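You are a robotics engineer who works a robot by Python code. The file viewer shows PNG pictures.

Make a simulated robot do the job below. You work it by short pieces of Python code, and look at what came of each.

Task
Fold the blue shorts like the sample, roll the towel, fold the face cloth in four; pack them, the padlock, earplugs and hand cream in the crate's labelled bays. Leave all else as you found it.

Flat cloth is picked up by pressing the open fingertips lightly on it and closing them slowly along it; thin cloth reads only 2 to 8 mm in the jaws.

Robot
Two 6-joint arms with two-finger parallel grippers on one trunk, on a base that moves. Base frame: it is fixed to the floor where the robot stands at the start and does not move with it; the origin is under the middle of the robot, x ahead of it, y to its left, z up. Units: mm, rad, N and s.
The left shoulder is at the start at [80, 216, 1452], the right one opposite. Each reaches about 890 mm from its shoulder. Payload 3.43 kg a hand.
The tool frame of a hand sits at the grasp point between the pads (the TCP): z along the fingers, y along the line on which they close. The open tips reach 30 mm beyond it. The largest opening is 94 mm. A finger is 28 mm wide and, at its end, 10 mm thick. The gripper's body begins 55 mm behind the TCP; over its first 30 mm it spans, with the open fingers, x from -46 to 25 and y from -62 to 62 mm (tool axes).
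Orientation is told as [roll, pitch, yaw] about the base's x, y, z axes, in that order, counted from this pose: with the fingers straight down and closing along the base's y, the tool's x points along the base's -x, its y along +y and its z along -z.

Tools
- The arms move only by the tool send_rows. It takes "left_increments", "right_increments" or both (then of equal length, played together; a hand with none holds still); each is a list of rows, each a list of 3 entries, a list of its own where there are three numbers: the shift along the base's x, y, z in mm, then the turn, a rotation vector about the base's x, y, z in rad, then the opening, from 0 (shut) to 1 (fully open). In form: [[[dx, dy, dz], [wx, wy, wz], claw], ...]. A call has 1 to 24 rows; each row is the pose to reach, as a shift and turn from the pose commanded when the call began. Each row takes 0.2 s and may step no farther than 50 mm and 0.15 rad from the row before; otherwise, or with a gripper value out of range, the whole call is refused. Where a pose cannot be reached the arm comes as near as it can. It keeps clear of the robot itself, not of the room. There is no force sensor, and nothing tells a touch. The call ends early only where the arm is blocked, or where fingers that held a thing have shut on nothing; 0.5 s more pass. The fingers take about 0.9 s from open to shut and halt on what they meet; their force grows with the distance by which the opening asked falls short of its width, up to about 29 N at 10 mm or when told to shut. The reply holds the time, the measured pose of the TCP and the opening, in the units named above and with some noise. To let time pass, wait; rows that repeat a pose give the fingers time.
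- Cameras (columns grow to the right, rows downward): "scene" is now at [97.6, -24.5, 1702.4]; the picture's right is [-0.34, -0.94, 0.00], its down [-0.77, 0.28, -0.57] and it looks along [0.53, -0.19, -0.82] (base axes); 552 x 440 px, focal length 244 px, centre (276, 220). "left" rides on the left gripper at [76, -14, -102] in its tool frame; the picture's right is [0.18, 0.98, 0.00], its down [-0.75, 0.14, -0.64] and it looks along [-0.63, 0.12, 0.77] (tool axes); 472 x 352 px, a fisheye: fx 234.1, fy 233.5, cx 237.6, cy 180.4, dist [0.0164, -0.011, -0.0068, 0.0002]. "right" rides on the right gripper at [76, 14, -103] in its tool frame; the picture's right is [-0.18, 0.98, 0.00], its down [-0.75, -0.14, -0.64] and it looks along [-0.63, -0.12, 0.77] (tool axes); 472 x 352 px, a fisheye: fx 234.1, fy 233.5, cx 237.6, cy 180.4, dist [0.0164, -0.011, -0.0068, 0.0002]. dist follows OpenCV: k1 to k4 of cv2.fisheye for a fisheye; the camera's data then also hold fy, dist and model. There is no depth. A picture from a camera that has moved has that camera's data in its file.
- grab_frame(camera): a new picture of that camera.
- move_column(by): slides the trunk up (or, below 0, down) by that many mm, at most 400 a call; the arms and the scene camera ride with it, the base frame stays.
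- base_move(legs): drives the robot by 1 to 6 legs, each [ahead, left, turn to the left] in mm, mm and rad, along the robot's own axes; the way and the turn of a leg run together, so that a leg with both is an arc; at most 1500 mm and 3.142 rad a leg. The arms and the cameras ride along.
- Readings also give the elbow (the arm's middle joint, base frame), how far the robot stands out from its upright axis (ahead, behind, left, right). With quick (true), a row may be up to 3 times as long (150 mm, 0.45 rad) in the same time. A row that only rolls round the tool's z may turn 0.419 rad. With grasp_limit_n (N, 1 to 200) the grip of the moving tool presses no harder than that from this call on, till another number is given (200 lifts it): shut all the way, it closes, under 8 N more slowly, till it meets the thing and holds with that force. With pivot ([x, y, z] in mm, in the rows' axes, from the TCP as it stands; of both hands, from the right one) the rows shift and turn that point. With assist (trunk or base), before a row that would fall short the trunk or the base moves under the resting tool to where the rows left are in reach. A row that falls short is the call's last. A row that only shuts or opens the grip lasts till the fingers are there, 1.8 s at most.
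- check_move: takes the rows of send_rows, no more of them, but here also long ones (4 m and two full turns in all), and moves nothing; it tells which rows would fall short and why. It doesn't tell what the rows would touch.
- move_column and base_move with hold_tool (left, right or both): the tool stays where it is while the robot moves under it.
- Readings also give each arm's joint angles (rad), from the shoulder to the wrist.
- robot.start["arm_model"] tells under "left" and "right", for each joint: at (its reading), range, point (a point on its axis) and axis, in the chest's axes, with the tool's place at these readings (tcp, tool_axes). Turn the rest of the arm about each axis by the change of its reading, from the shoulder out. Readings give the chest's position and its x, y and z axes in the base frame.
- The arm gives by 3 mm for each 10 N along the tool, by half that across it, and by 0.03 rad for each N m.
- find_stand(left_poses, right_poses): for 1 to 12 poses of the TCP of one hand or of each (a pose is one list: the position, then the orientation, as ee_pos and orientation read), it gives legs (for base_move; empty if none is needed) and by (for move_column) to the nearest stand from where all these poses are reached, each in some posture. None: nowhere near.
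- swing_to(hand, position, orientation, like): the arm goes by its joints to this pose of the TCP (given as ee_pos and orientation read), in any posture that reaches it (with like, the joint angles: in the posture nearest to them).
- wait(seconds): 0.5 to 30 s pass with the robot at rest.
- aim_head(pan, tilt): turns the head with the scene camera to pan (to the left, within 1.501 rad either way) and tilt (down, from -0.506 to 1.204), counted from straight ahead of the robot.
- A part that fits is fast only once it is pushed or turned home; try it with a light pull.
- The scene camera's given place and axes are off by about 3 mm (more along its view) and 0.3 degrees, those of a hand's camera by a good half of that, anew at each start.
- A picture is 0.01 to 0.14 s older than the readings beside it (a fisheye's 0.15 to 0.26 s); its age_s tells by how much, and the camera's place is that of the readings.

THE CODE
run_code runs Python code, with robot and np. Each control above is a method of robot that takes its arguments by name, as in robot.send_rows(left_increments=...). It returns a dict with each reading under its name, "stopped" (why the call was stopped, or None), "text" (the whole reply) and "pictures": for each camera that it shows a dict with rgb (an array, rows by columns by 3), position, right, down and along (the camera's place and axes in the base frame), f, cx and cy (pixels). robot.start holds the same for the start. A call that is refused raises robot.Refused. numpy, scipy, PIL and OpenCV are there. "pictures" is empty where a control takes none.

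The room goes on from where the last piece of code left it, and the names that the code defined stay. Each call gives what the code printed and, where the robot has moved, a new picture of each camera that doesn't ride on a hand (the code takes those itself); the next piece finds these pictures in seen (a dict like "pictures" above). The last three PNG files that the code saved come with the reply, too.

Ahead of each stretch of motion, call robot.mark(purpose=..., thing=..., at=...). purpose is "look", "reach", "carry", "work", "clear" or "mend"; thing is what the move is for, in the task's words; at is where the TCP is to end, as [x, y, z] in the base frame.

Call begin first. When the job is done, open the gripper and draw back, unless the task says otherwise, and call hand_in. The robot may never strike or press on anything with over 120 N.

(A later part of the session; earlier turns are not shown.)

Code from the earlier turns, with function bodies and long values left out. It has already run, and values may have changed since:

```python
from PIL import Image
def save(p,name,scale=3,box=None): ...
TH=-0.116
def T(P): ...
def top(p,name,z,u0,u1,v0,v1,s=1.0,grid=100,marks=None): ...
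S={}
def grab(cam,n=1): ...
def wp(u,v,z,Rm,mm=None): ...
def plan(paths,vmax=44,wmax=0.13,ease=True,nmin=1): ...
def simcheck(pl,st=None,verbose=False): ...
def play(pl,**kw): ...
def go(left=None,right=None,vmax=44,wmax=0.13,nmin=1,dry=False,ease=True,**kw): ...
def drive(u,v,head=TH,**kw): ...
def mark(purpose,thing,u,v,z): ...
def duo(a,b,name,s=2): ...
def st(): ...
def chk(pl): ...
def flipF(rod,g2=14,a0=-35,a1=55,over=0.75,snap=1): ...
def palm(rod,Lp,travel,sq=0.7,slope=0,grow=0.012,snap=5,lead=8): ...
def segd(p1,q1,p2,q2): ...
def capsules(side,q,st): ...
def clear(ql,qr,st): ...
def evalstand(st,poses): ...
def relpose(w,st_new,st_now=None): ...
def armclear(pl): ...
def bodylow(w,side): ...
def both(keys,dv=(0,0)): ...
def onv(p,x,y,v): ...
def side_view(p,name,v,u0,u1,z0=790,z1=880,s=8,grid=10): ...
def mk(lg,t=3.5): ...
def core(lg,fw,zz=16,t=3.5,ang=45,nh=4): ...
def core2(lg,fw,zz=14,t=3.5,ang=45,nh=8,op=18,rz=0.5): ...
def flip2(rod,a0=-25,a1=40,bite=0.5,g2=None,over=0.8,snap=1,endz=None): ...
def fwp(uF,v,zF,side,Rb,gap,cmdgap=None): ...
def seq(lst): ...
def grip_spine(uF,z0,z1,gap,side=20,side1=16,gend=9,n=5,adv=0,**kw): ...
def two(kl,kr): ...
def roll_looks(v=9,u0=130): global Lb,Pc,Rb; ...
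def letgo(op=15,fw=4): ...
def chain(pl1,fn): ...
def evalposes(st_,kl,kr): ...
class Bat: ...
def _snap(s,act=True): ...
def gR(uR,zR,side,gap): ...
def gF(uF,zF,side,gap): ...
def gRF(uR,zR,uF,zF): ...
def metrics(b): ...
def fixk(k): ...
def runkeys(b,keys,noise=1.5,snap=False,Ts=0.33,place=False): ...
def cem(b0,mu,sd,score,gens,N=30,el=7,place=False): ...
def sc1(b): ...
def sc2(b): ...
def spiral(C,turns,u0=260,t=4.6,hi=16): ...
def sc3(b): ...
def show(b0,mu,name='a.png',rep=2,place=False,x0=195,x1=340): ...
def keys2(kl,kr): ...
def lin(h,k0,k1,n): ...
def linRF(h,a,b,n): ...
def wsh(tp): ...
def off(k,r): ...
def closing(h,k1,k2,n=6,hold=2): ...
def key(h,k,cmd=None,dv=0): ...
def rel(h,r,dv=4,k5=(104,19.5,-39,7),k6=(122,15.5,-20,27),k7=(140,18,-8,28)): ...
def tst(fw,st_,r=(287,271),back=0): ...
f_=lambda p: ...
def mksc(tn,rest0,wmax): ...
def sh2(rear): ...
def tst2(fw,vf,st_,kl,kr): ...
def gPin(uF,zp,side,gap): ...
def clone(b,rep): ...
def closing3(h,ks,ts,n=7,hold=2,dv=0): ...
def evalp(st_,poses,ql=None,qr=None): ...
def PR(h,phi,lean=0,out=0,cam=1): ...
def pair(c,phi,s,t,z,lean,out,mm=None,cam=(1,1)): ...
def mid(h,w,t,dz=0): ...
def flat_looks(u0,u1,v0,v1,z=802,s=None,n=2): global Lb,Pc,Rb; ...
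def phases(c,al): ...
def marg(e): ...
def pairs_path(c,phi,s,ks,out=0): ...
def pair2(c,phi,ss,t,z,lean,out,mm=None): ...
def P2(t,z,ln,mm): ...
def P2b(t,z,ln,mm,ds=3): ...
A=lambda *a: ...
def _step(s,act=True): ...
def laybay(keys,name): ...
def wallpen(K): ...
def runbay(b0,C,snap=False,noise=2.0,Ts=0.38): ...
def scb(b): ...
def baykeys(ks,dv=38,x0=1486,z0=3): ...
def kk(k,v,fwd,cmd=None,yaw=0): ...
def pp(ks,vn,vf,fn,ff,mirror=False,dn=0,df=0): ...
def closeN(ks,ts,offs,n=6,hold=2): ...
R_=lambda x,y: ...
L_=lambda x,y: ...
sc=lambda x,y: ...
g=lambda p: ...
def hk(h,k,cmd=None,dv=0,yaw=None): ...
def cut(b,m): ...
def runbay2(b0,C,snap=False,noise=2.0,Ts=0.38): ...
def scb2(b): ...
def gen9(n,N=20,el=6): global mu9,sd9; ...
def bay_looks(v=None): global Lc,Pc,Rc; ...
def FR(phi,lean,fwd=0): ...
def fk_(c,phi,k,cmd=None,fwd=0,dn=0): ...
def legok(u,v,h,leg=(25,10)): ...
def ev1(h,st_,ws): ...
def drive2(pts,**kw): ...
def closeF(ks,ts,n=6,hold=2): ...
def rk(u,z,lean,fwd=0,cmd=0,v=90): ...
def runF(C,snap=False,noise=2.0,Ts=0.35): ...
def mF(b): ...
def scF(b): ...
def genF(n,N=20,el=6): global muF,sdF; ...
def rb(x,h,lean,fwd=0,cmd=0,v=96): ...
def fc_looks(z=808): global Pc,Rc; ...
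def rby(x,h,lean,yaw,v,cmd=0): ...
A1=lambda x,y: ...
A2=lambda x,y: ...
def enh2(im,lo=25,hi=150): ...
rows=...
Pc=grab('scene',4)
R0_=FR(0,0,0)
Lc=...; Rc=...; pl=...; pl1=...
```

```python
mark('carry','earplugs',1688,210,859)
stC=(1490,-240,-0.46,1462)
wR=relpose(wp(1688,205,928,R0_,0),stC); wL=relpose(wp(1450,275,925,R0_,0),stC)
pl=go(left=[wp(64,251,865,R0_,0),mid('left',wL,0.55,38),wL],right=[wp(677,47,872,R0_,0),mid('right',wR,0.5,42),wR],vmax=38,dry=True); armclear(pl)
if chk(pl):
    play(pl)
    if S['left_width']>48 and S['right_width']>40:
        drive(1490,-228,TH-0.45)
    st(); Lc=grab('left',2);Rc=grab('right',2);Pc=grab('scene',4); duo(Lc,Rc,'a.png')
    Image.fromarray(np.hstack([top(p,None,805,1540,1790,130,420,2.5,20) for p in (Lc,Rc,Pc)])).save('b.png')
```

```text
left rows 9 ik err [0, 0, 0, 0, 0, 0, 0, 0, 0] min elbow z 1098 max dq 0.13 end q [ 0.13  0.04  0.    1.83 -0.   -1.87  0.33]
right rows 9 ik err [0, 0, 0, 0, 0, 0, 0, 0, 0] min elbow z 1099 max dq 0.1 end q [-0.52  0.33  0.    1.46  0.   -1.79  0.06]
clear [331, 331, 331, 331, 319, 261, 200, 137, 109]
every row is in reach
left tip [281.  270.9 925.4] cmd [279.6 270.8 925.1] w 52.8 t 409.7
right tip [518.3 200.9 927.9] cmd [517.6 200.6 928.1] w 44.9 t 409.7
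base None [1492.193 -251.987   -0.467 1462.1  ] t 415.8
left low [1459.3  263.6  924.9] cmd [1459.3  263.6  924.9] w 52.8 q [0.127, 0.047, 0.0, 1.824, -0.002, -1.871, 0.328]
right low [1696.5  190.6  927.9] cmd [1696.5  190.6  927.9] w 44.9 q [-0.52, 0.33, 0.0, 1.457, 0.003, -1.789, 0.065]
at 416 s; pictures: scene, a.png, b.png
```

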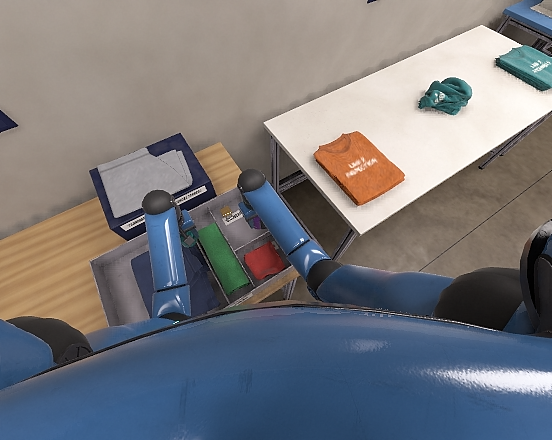

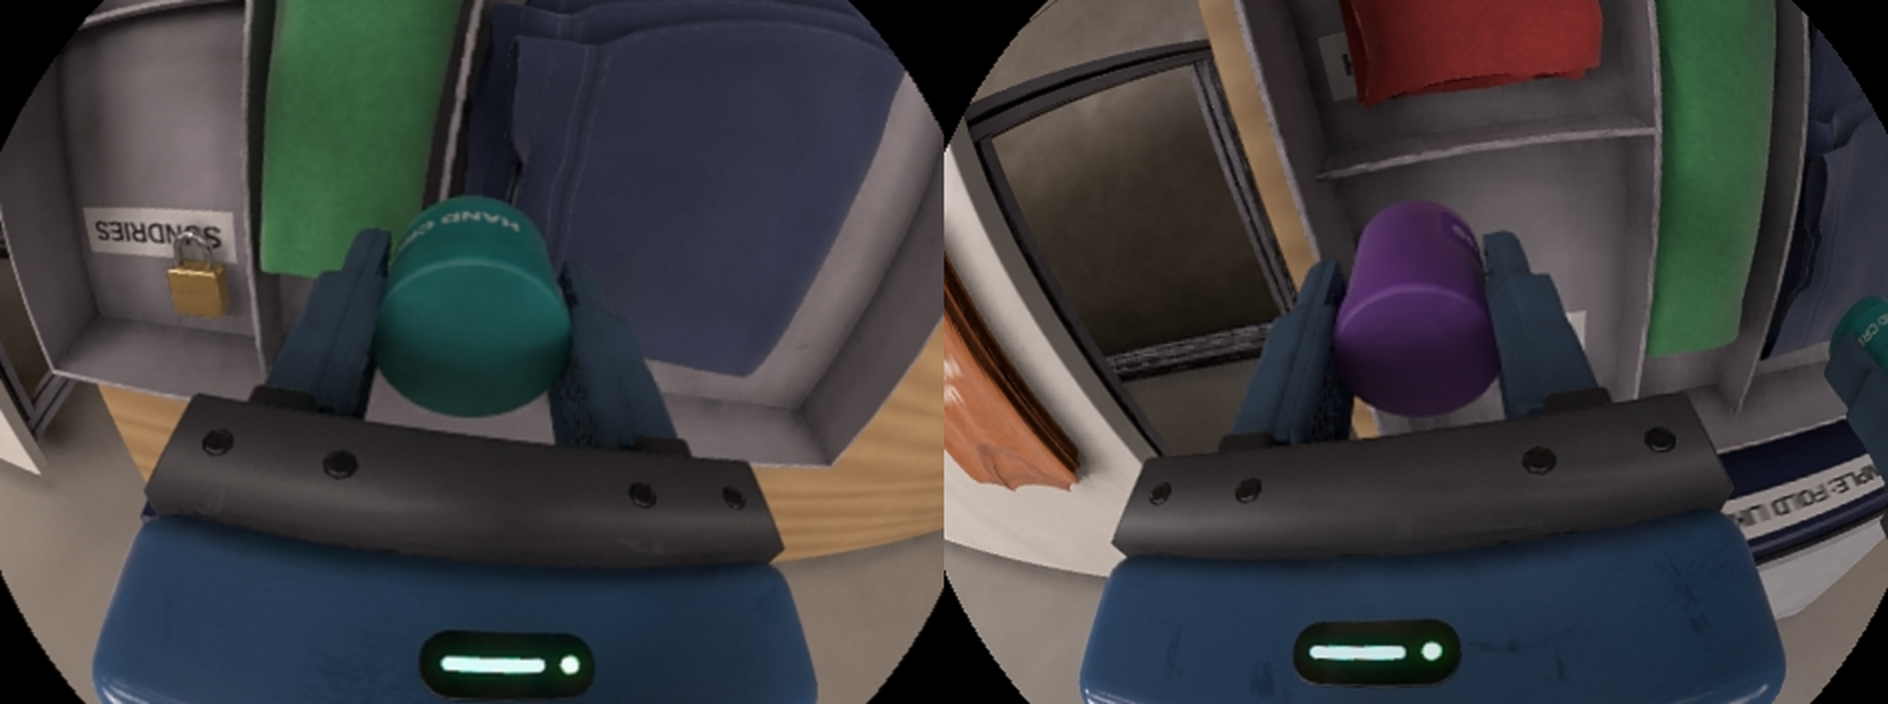

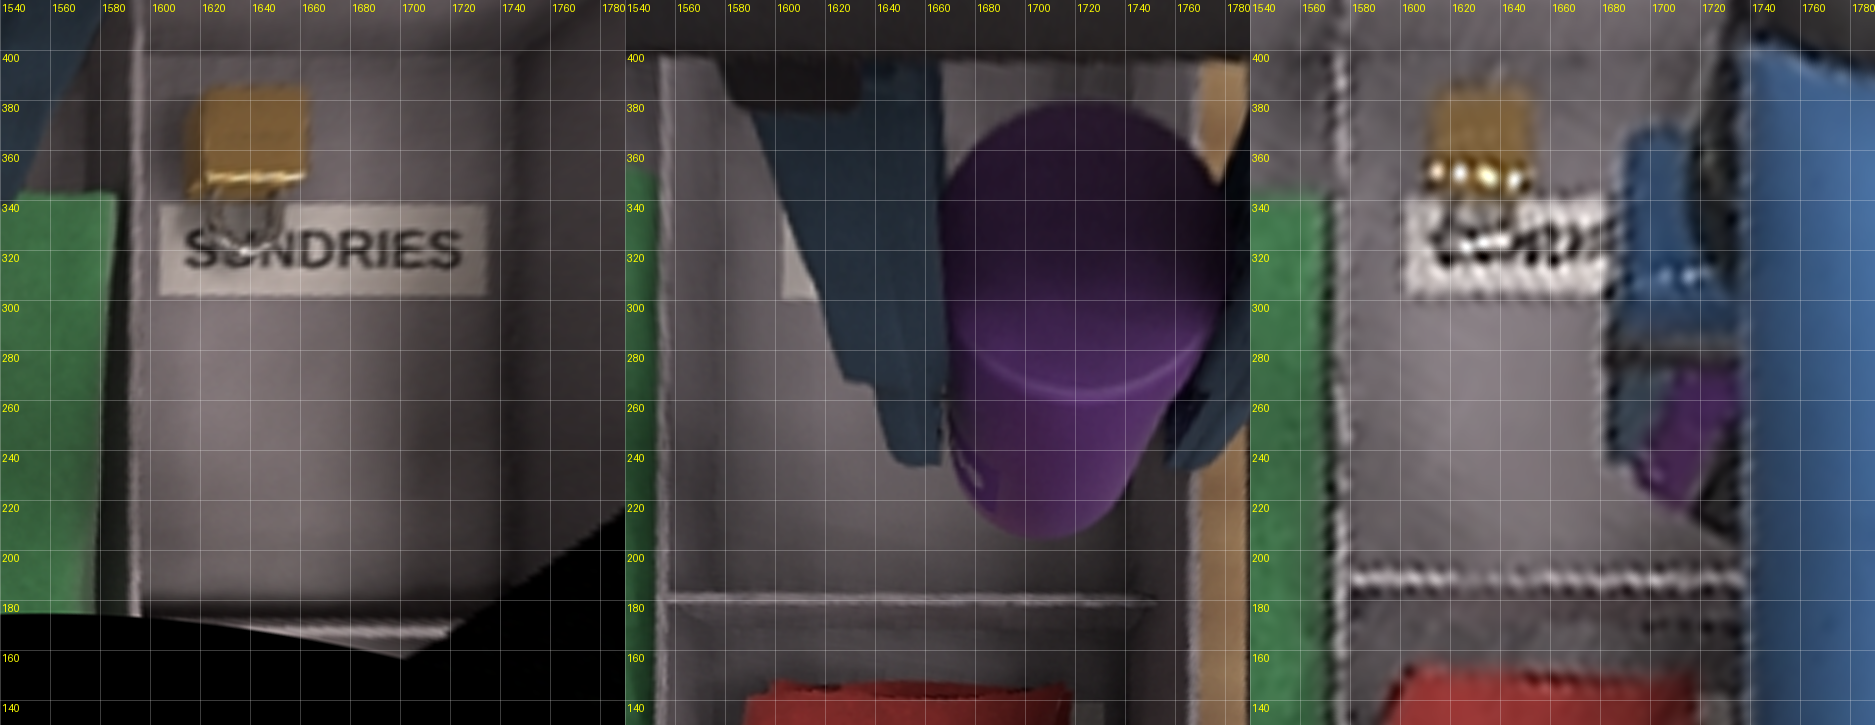

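```python
pl1=plan({'right':[wp(1684,209,885,R0_,0),wp(1681,211,850,R0_,0),wp(1681,211,828.6,R0_,0)]},vmax=24)
pl={'right':pl1['right']+[wp(1681,211,828.6,R0_,59)]}
simcheck(pl);armclear(pl)
if chk(pl):
    play(pl); Rc=grab('right')
    mark('clear','earplugs',1790,40,975)
    pl=go(right=[wp(1681,211,872,R0_,59),wp(1692,192,912,FR(-2,1,1),66),wp(1790,40,945,FR(-15,4,6),80)],dry=True); armclear(pl)
    if chk(pl): play(pl)
    st(); Lc=grab('left',2);Pc=grab('scene',4); duo(Lc,Rc,'a.png'); save(Pc,'b.png',9,(170,160,330,310))
```

```text
right rows 7 ik err [0, 0, 0, 0, 0, 0, 0] min elbow z 1134 max dq 0.1 end q [-0.55  0.42  0.    1.    0.   -1.42  0.08]
clear [104, 97, 97, 102, 111, 116, 116]
every row is in reach
right tip [1682.   210.7  828.1] cmd [1681.   211.   828.6] w 58.7 t 417.7
right rows 8 ik err [0, 0, 0, 0, 0, 0, 0, 0] min elbow z 1098 max dq 0.19 end q [-0.31 -0.12  0.    2.06 -0.08 -1.84  0.08]
clear [104, 94, 108, 131, 162, 196, 234, 254]
every row is in reach
right tip [1790.6   40.1  945. ] cmd [1790.   40.  945.] w 77.9 t 419.8
left low [1460.1  263.6  924.9] cmd [1459.3  263.6  924.9] w 52.8 q [0.127, 0.047, 0.0, 1.824, -0.002, -1.871, 0.328]
right low [1787.3   27.6  943.7] cmd [1786.7   27.5  943.6] w 77.9 q [-0.314, -0.122, 0.0, 2.063, -0.082, -1.84, 0.077]
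at 420 s; pictures: scene, a.png, b.png
```

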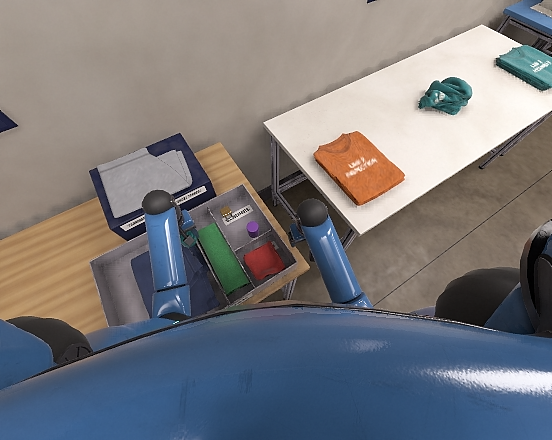

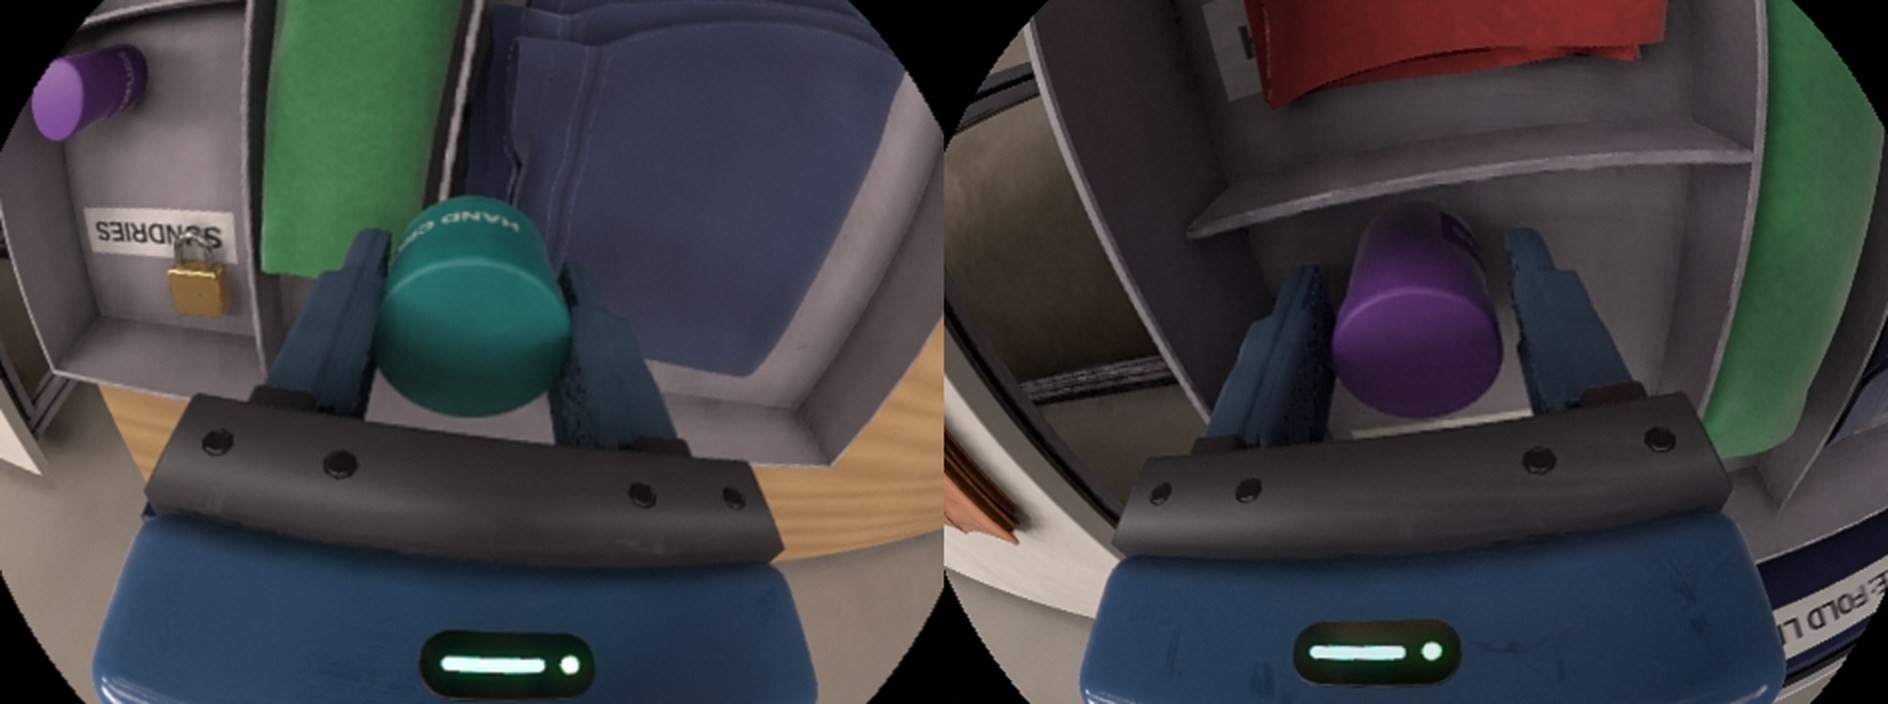

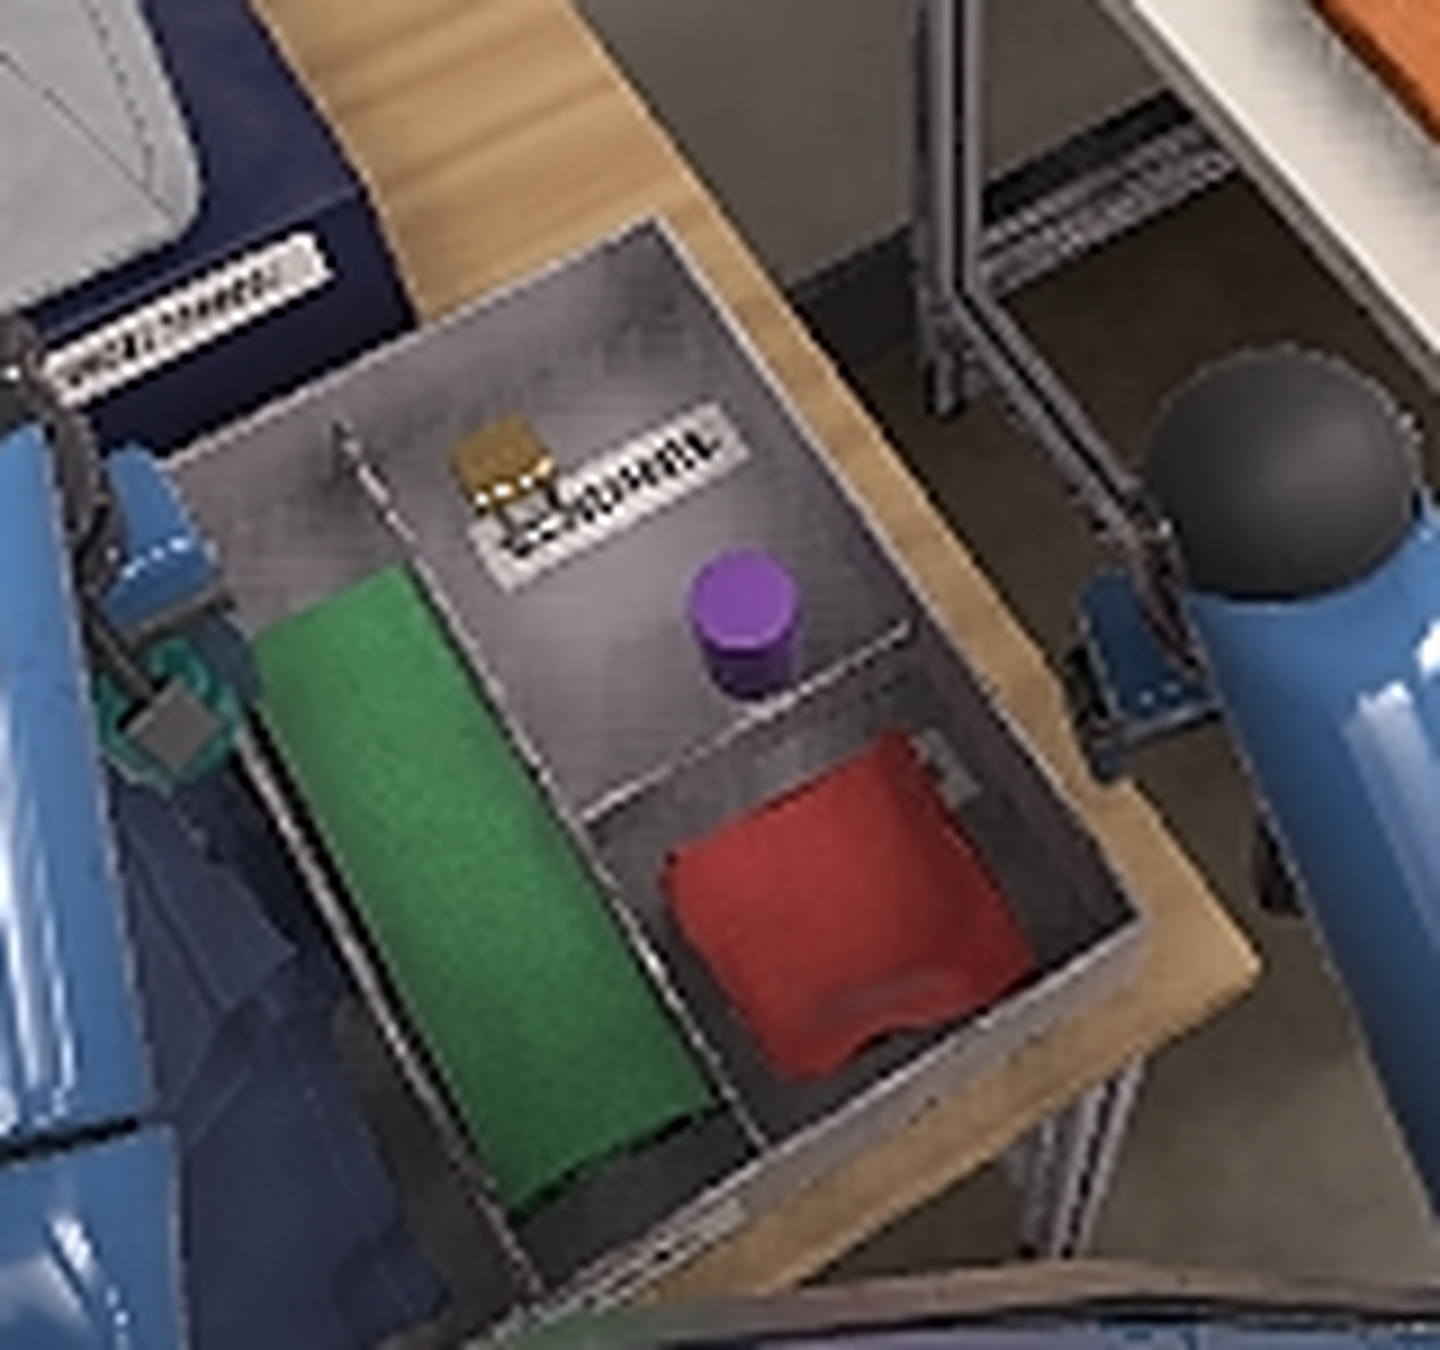

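```python
mark('carry','hand cream',1643,271,848)
pl1=plan({'left':[wp(1570,270,912,R0_,0),wp(1635,271,872,R0_,0),wp(1642,271,842,R0_,0),wp(1642,271,817.8,R0_,0)]},vmax=32)
pl={'left':pl1['left']+[wp(1642,271,817.8,R0_,67)]}
simcheck(pl);armclear(pl)
if chk(pl):
    play(pl); Lc=grab('left')
    mark('clear','hand cream',1290,90,990)
    pl=go(left=[wp(1642,271,862,R0_,67),wp(1615,262,915,FR(0,0,1),72),wp(1460,190,950,FR(-8,2,6),82),wp(1290,90,960,FR(-15,3,12),88)],dry=True); armclear(pl)
    if chk(pl): play(pl)
    st(); Lz=grab('left',2);Pc=grab('scene',6); duo(Lc,Lz,'a.png'); save(Pc,'b.png',7,(80,110,330,330))
```

```text
left rows 10 ik err [0, 0, 0, 0, 0, 0, 0, 0, 0, 0] min elbow z 1103 max dq 0.13 end q [-0.24  0.35  0.    1.08 -0.   -1.43  0.71]
clear [237, 211, 187, 166, 145, 130, 127, 136, 142, 142]
every row is in reach
left tip [1642.7  270.4  818. ] cmd [1642.   271.   817.8] w 67.0 t 422.3
left rows 12 ik err [0, 0, 0, 0, 0, 0, 0, 0, 0, 0, 0, 0] min elbow z 1098 max dq 0.29 end q [ 0.97 -0.58  0.    2.43  0.18 -1.73 -0.72]
clear [131, 121, 126, 141, 170, 196, 220, 246, 276, 277, 231, 208]
left hand would fall short: row 10, 11, 12 (row 10: the arm would meet the robot's body; short by 37.0 mm and 0.035 rad; no clear posture reaches the last pose from here; it does with the base -141.0 mm ahead and 141.0 to the left; it does with the tool turned by [0.471, -0.192, 0.105] rad about the base axes; with assist the robot looks for a place from which the rows are in reach)
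left low [1642.7  270.4  818. ] cmd [1642.   271.   817.8] w 67.0 q [-0.244, 0.346, 0.0, 1.087, -0.003, -1.429, 0.71]
right low [1787.4   27.5  943.5] cmd [1786.7   27.5  943.6] w 77.9 q [-0.316, -0.12, 0.0, 2.061, -0.084, -1.841, 0.079]
at 422 s; pictures: scene, a.png, b.png
```

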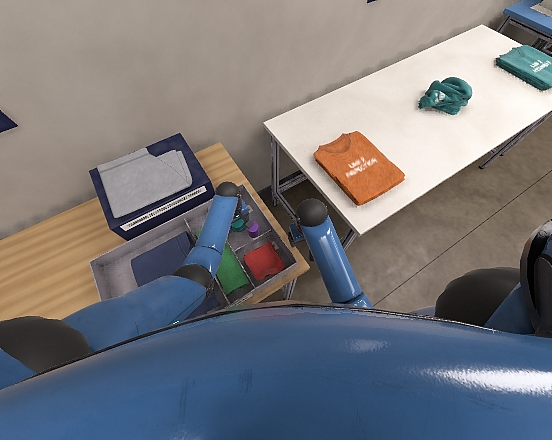

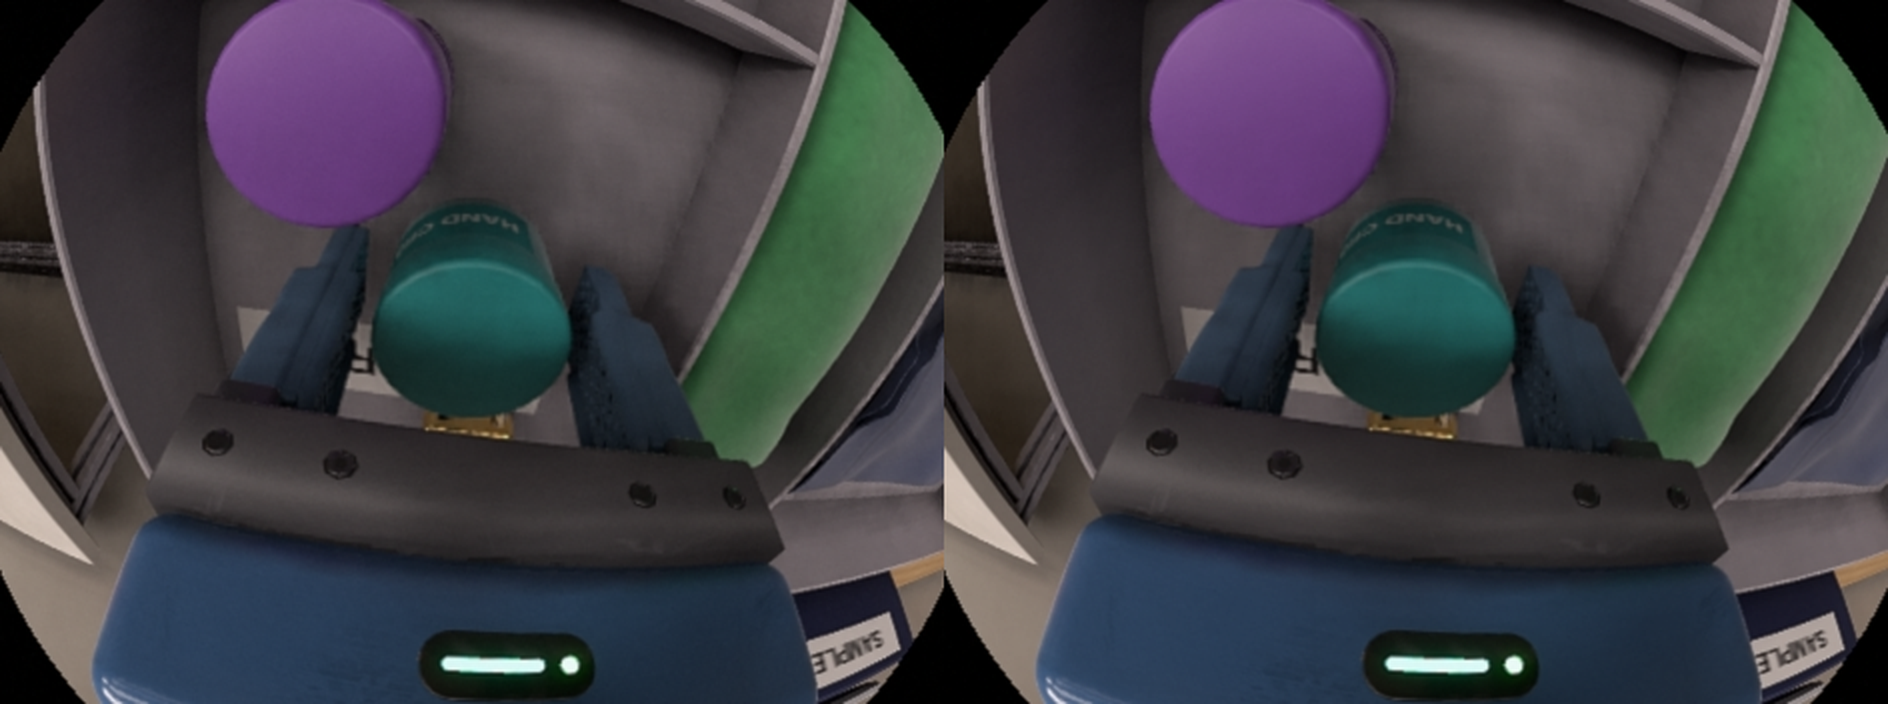

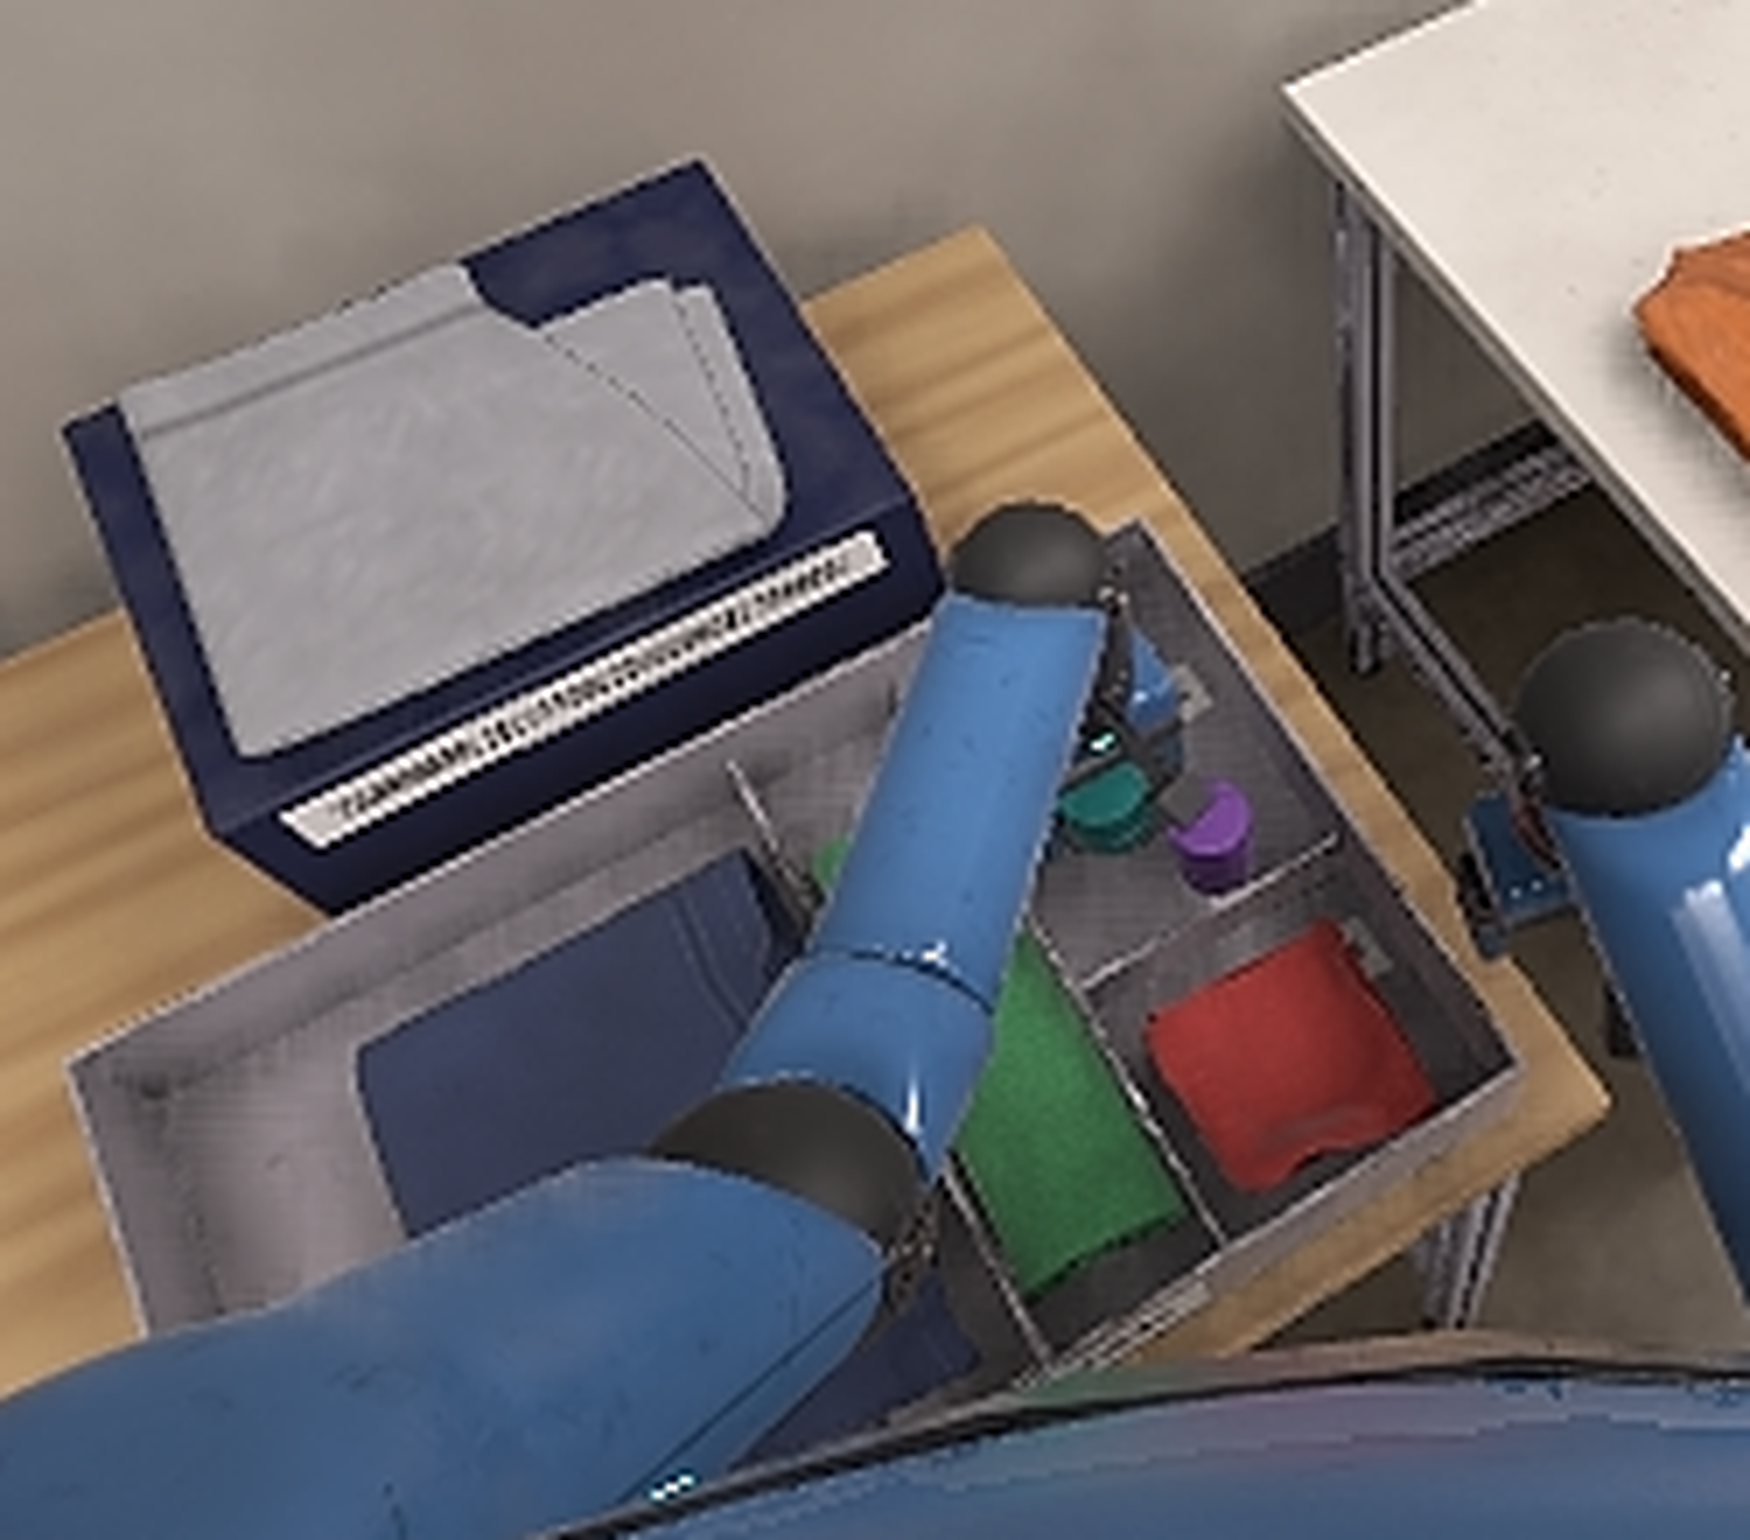

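```python
st()
pl=go(left=[wp(1642,271,862,R0_,67),wp(1615,265,915,FR(0,0,1),72),wp(1450,255,945,FR(0,0,4),82),wp(1265,229,945,FR(0,0,6),88)],dry=True)
print(armclear(pl))
print(chk(pl))
Pc=grab('scene',6); save(Pc,'b.png',3)
```

```text
left low [1642.7  270.4  818. ] cmd [1642.   271.   817.8] w 67.0 q [-0.244, 0.346, 0.0, 1.087, -0.003, -1.429, 0.71]
right low [1787.4   27.5  943.5] cmd [1786.7   27.5  943.6] w 77.9 q [-0.316, -0.12, 0.0, 2.061, -0.084, -1.841, 0.079]
left rows 12 ik err [0, 0, 0, 0, 0, 0, 0, 0, 0, 0, 0, 0] min elbow z 1098 max dq 0.19 end q [ 0.71 -0.14  0.    2.08  0.03 -1.84 -0.24]
clear [132, 121, 127, 148, 180, 217, 255, 291, 316, 314, 311, 311]
121
every row is in reach
True
at 422 s; pictures: scene, b.png
```

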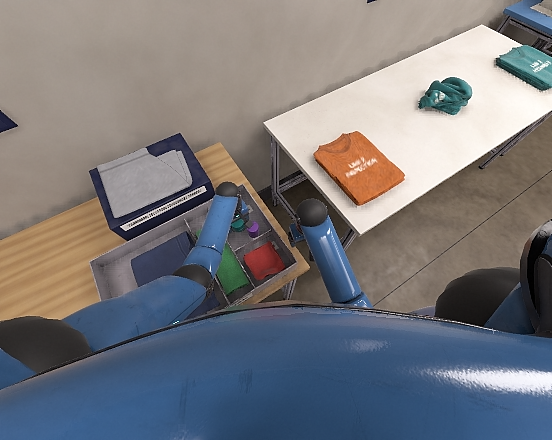

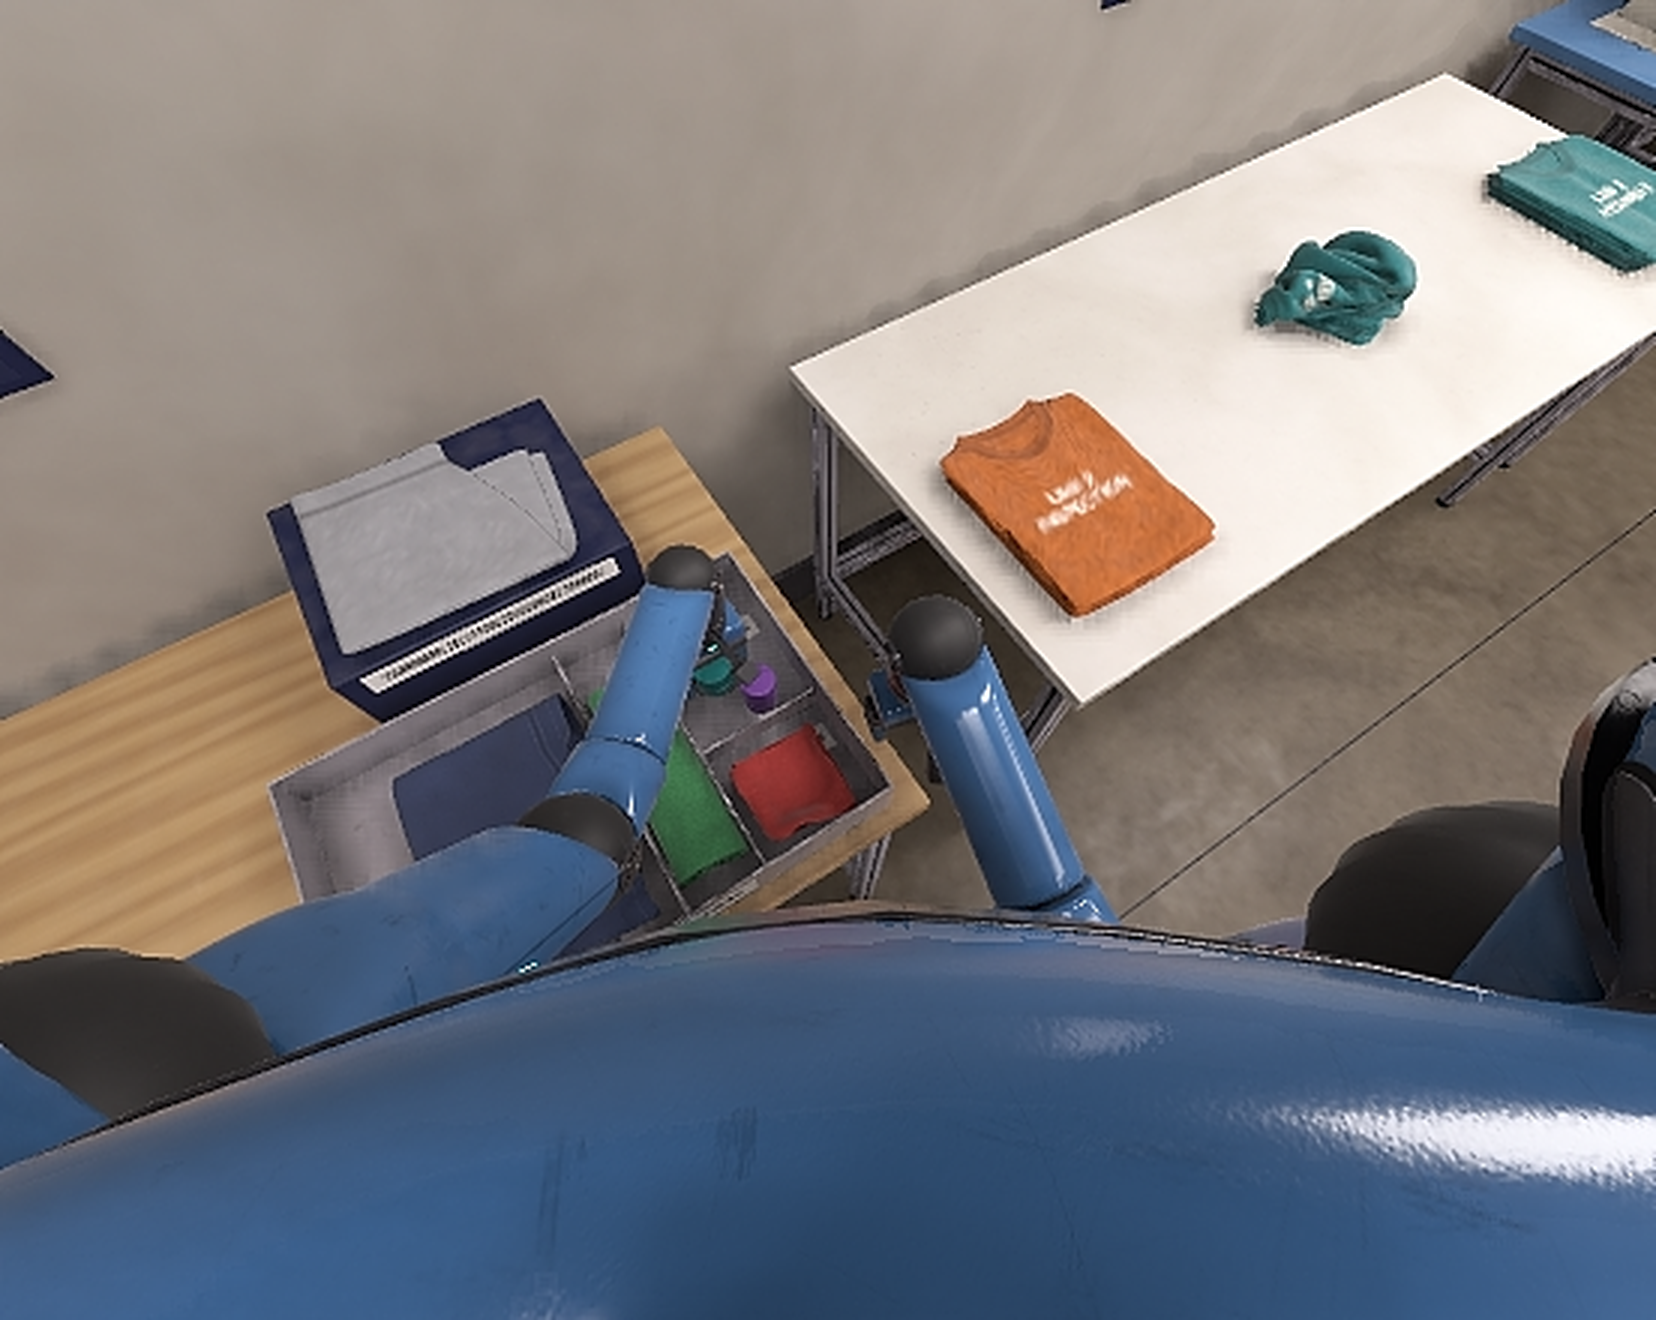

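```python
mark('clear','hand cream',1265,229,975)
r=play(pl)
st()
Pc=grab('scene',6); save(Pc,'b.png',7,(80,110,330,330))
```

```text
left tip [1265.6  228.2  945.2] cmd [1265.  229.  945.] w 87.8 t 425.1
left low [1265.6  215.3  943.8] cmd [1265.   216.1  943.6] w 87.8 q [0.716, -0.138, 0.0, 2.08, 0.028, -1.841, -0.239]
right low [1787.1   27.6  943.6] cmd [1786.7   27.5  943.6] w 77.9 q [-0.316, -0.12, 0.0, 2.061, -0.084, -1.841, 0.077]
at 425 s; pictures: scene, b.png
```

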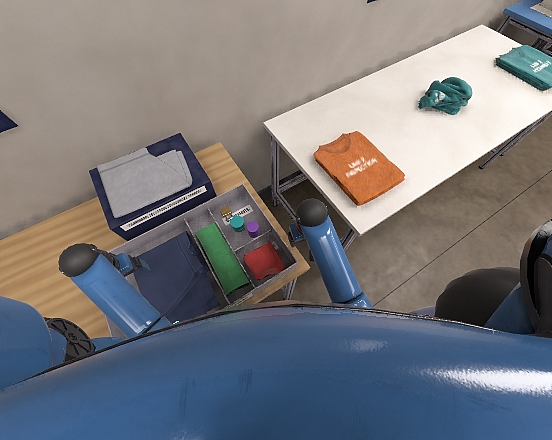

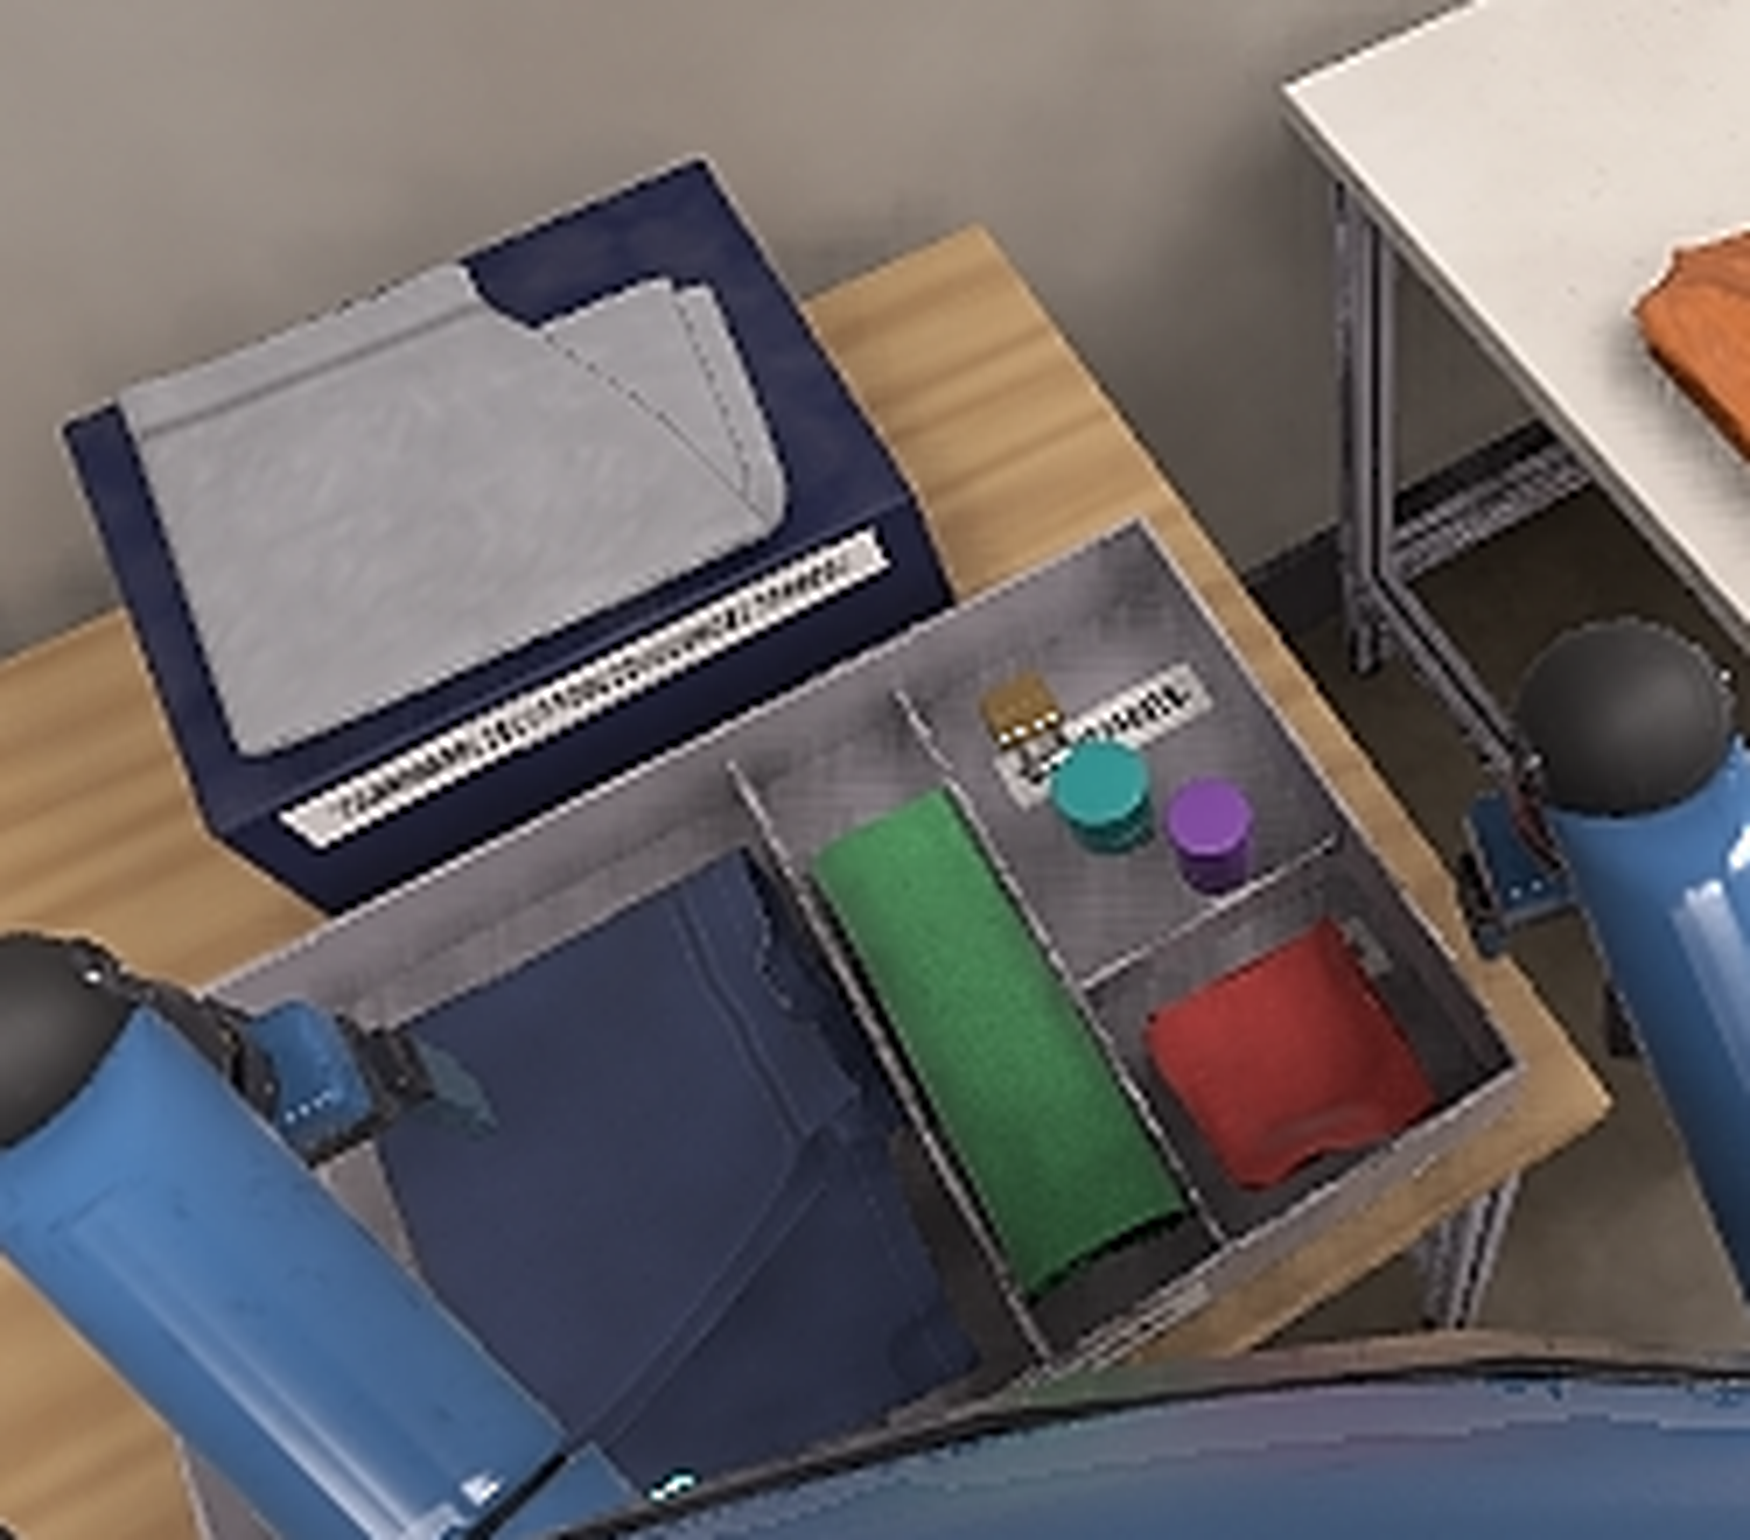

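```python
Pl=grab('left',4); save(Pl,'l.png',3)
Pr=grab('right',4); save(Pr,'r.png',3)
```

```text
at 425 s; pictures: l.png, r.png
```

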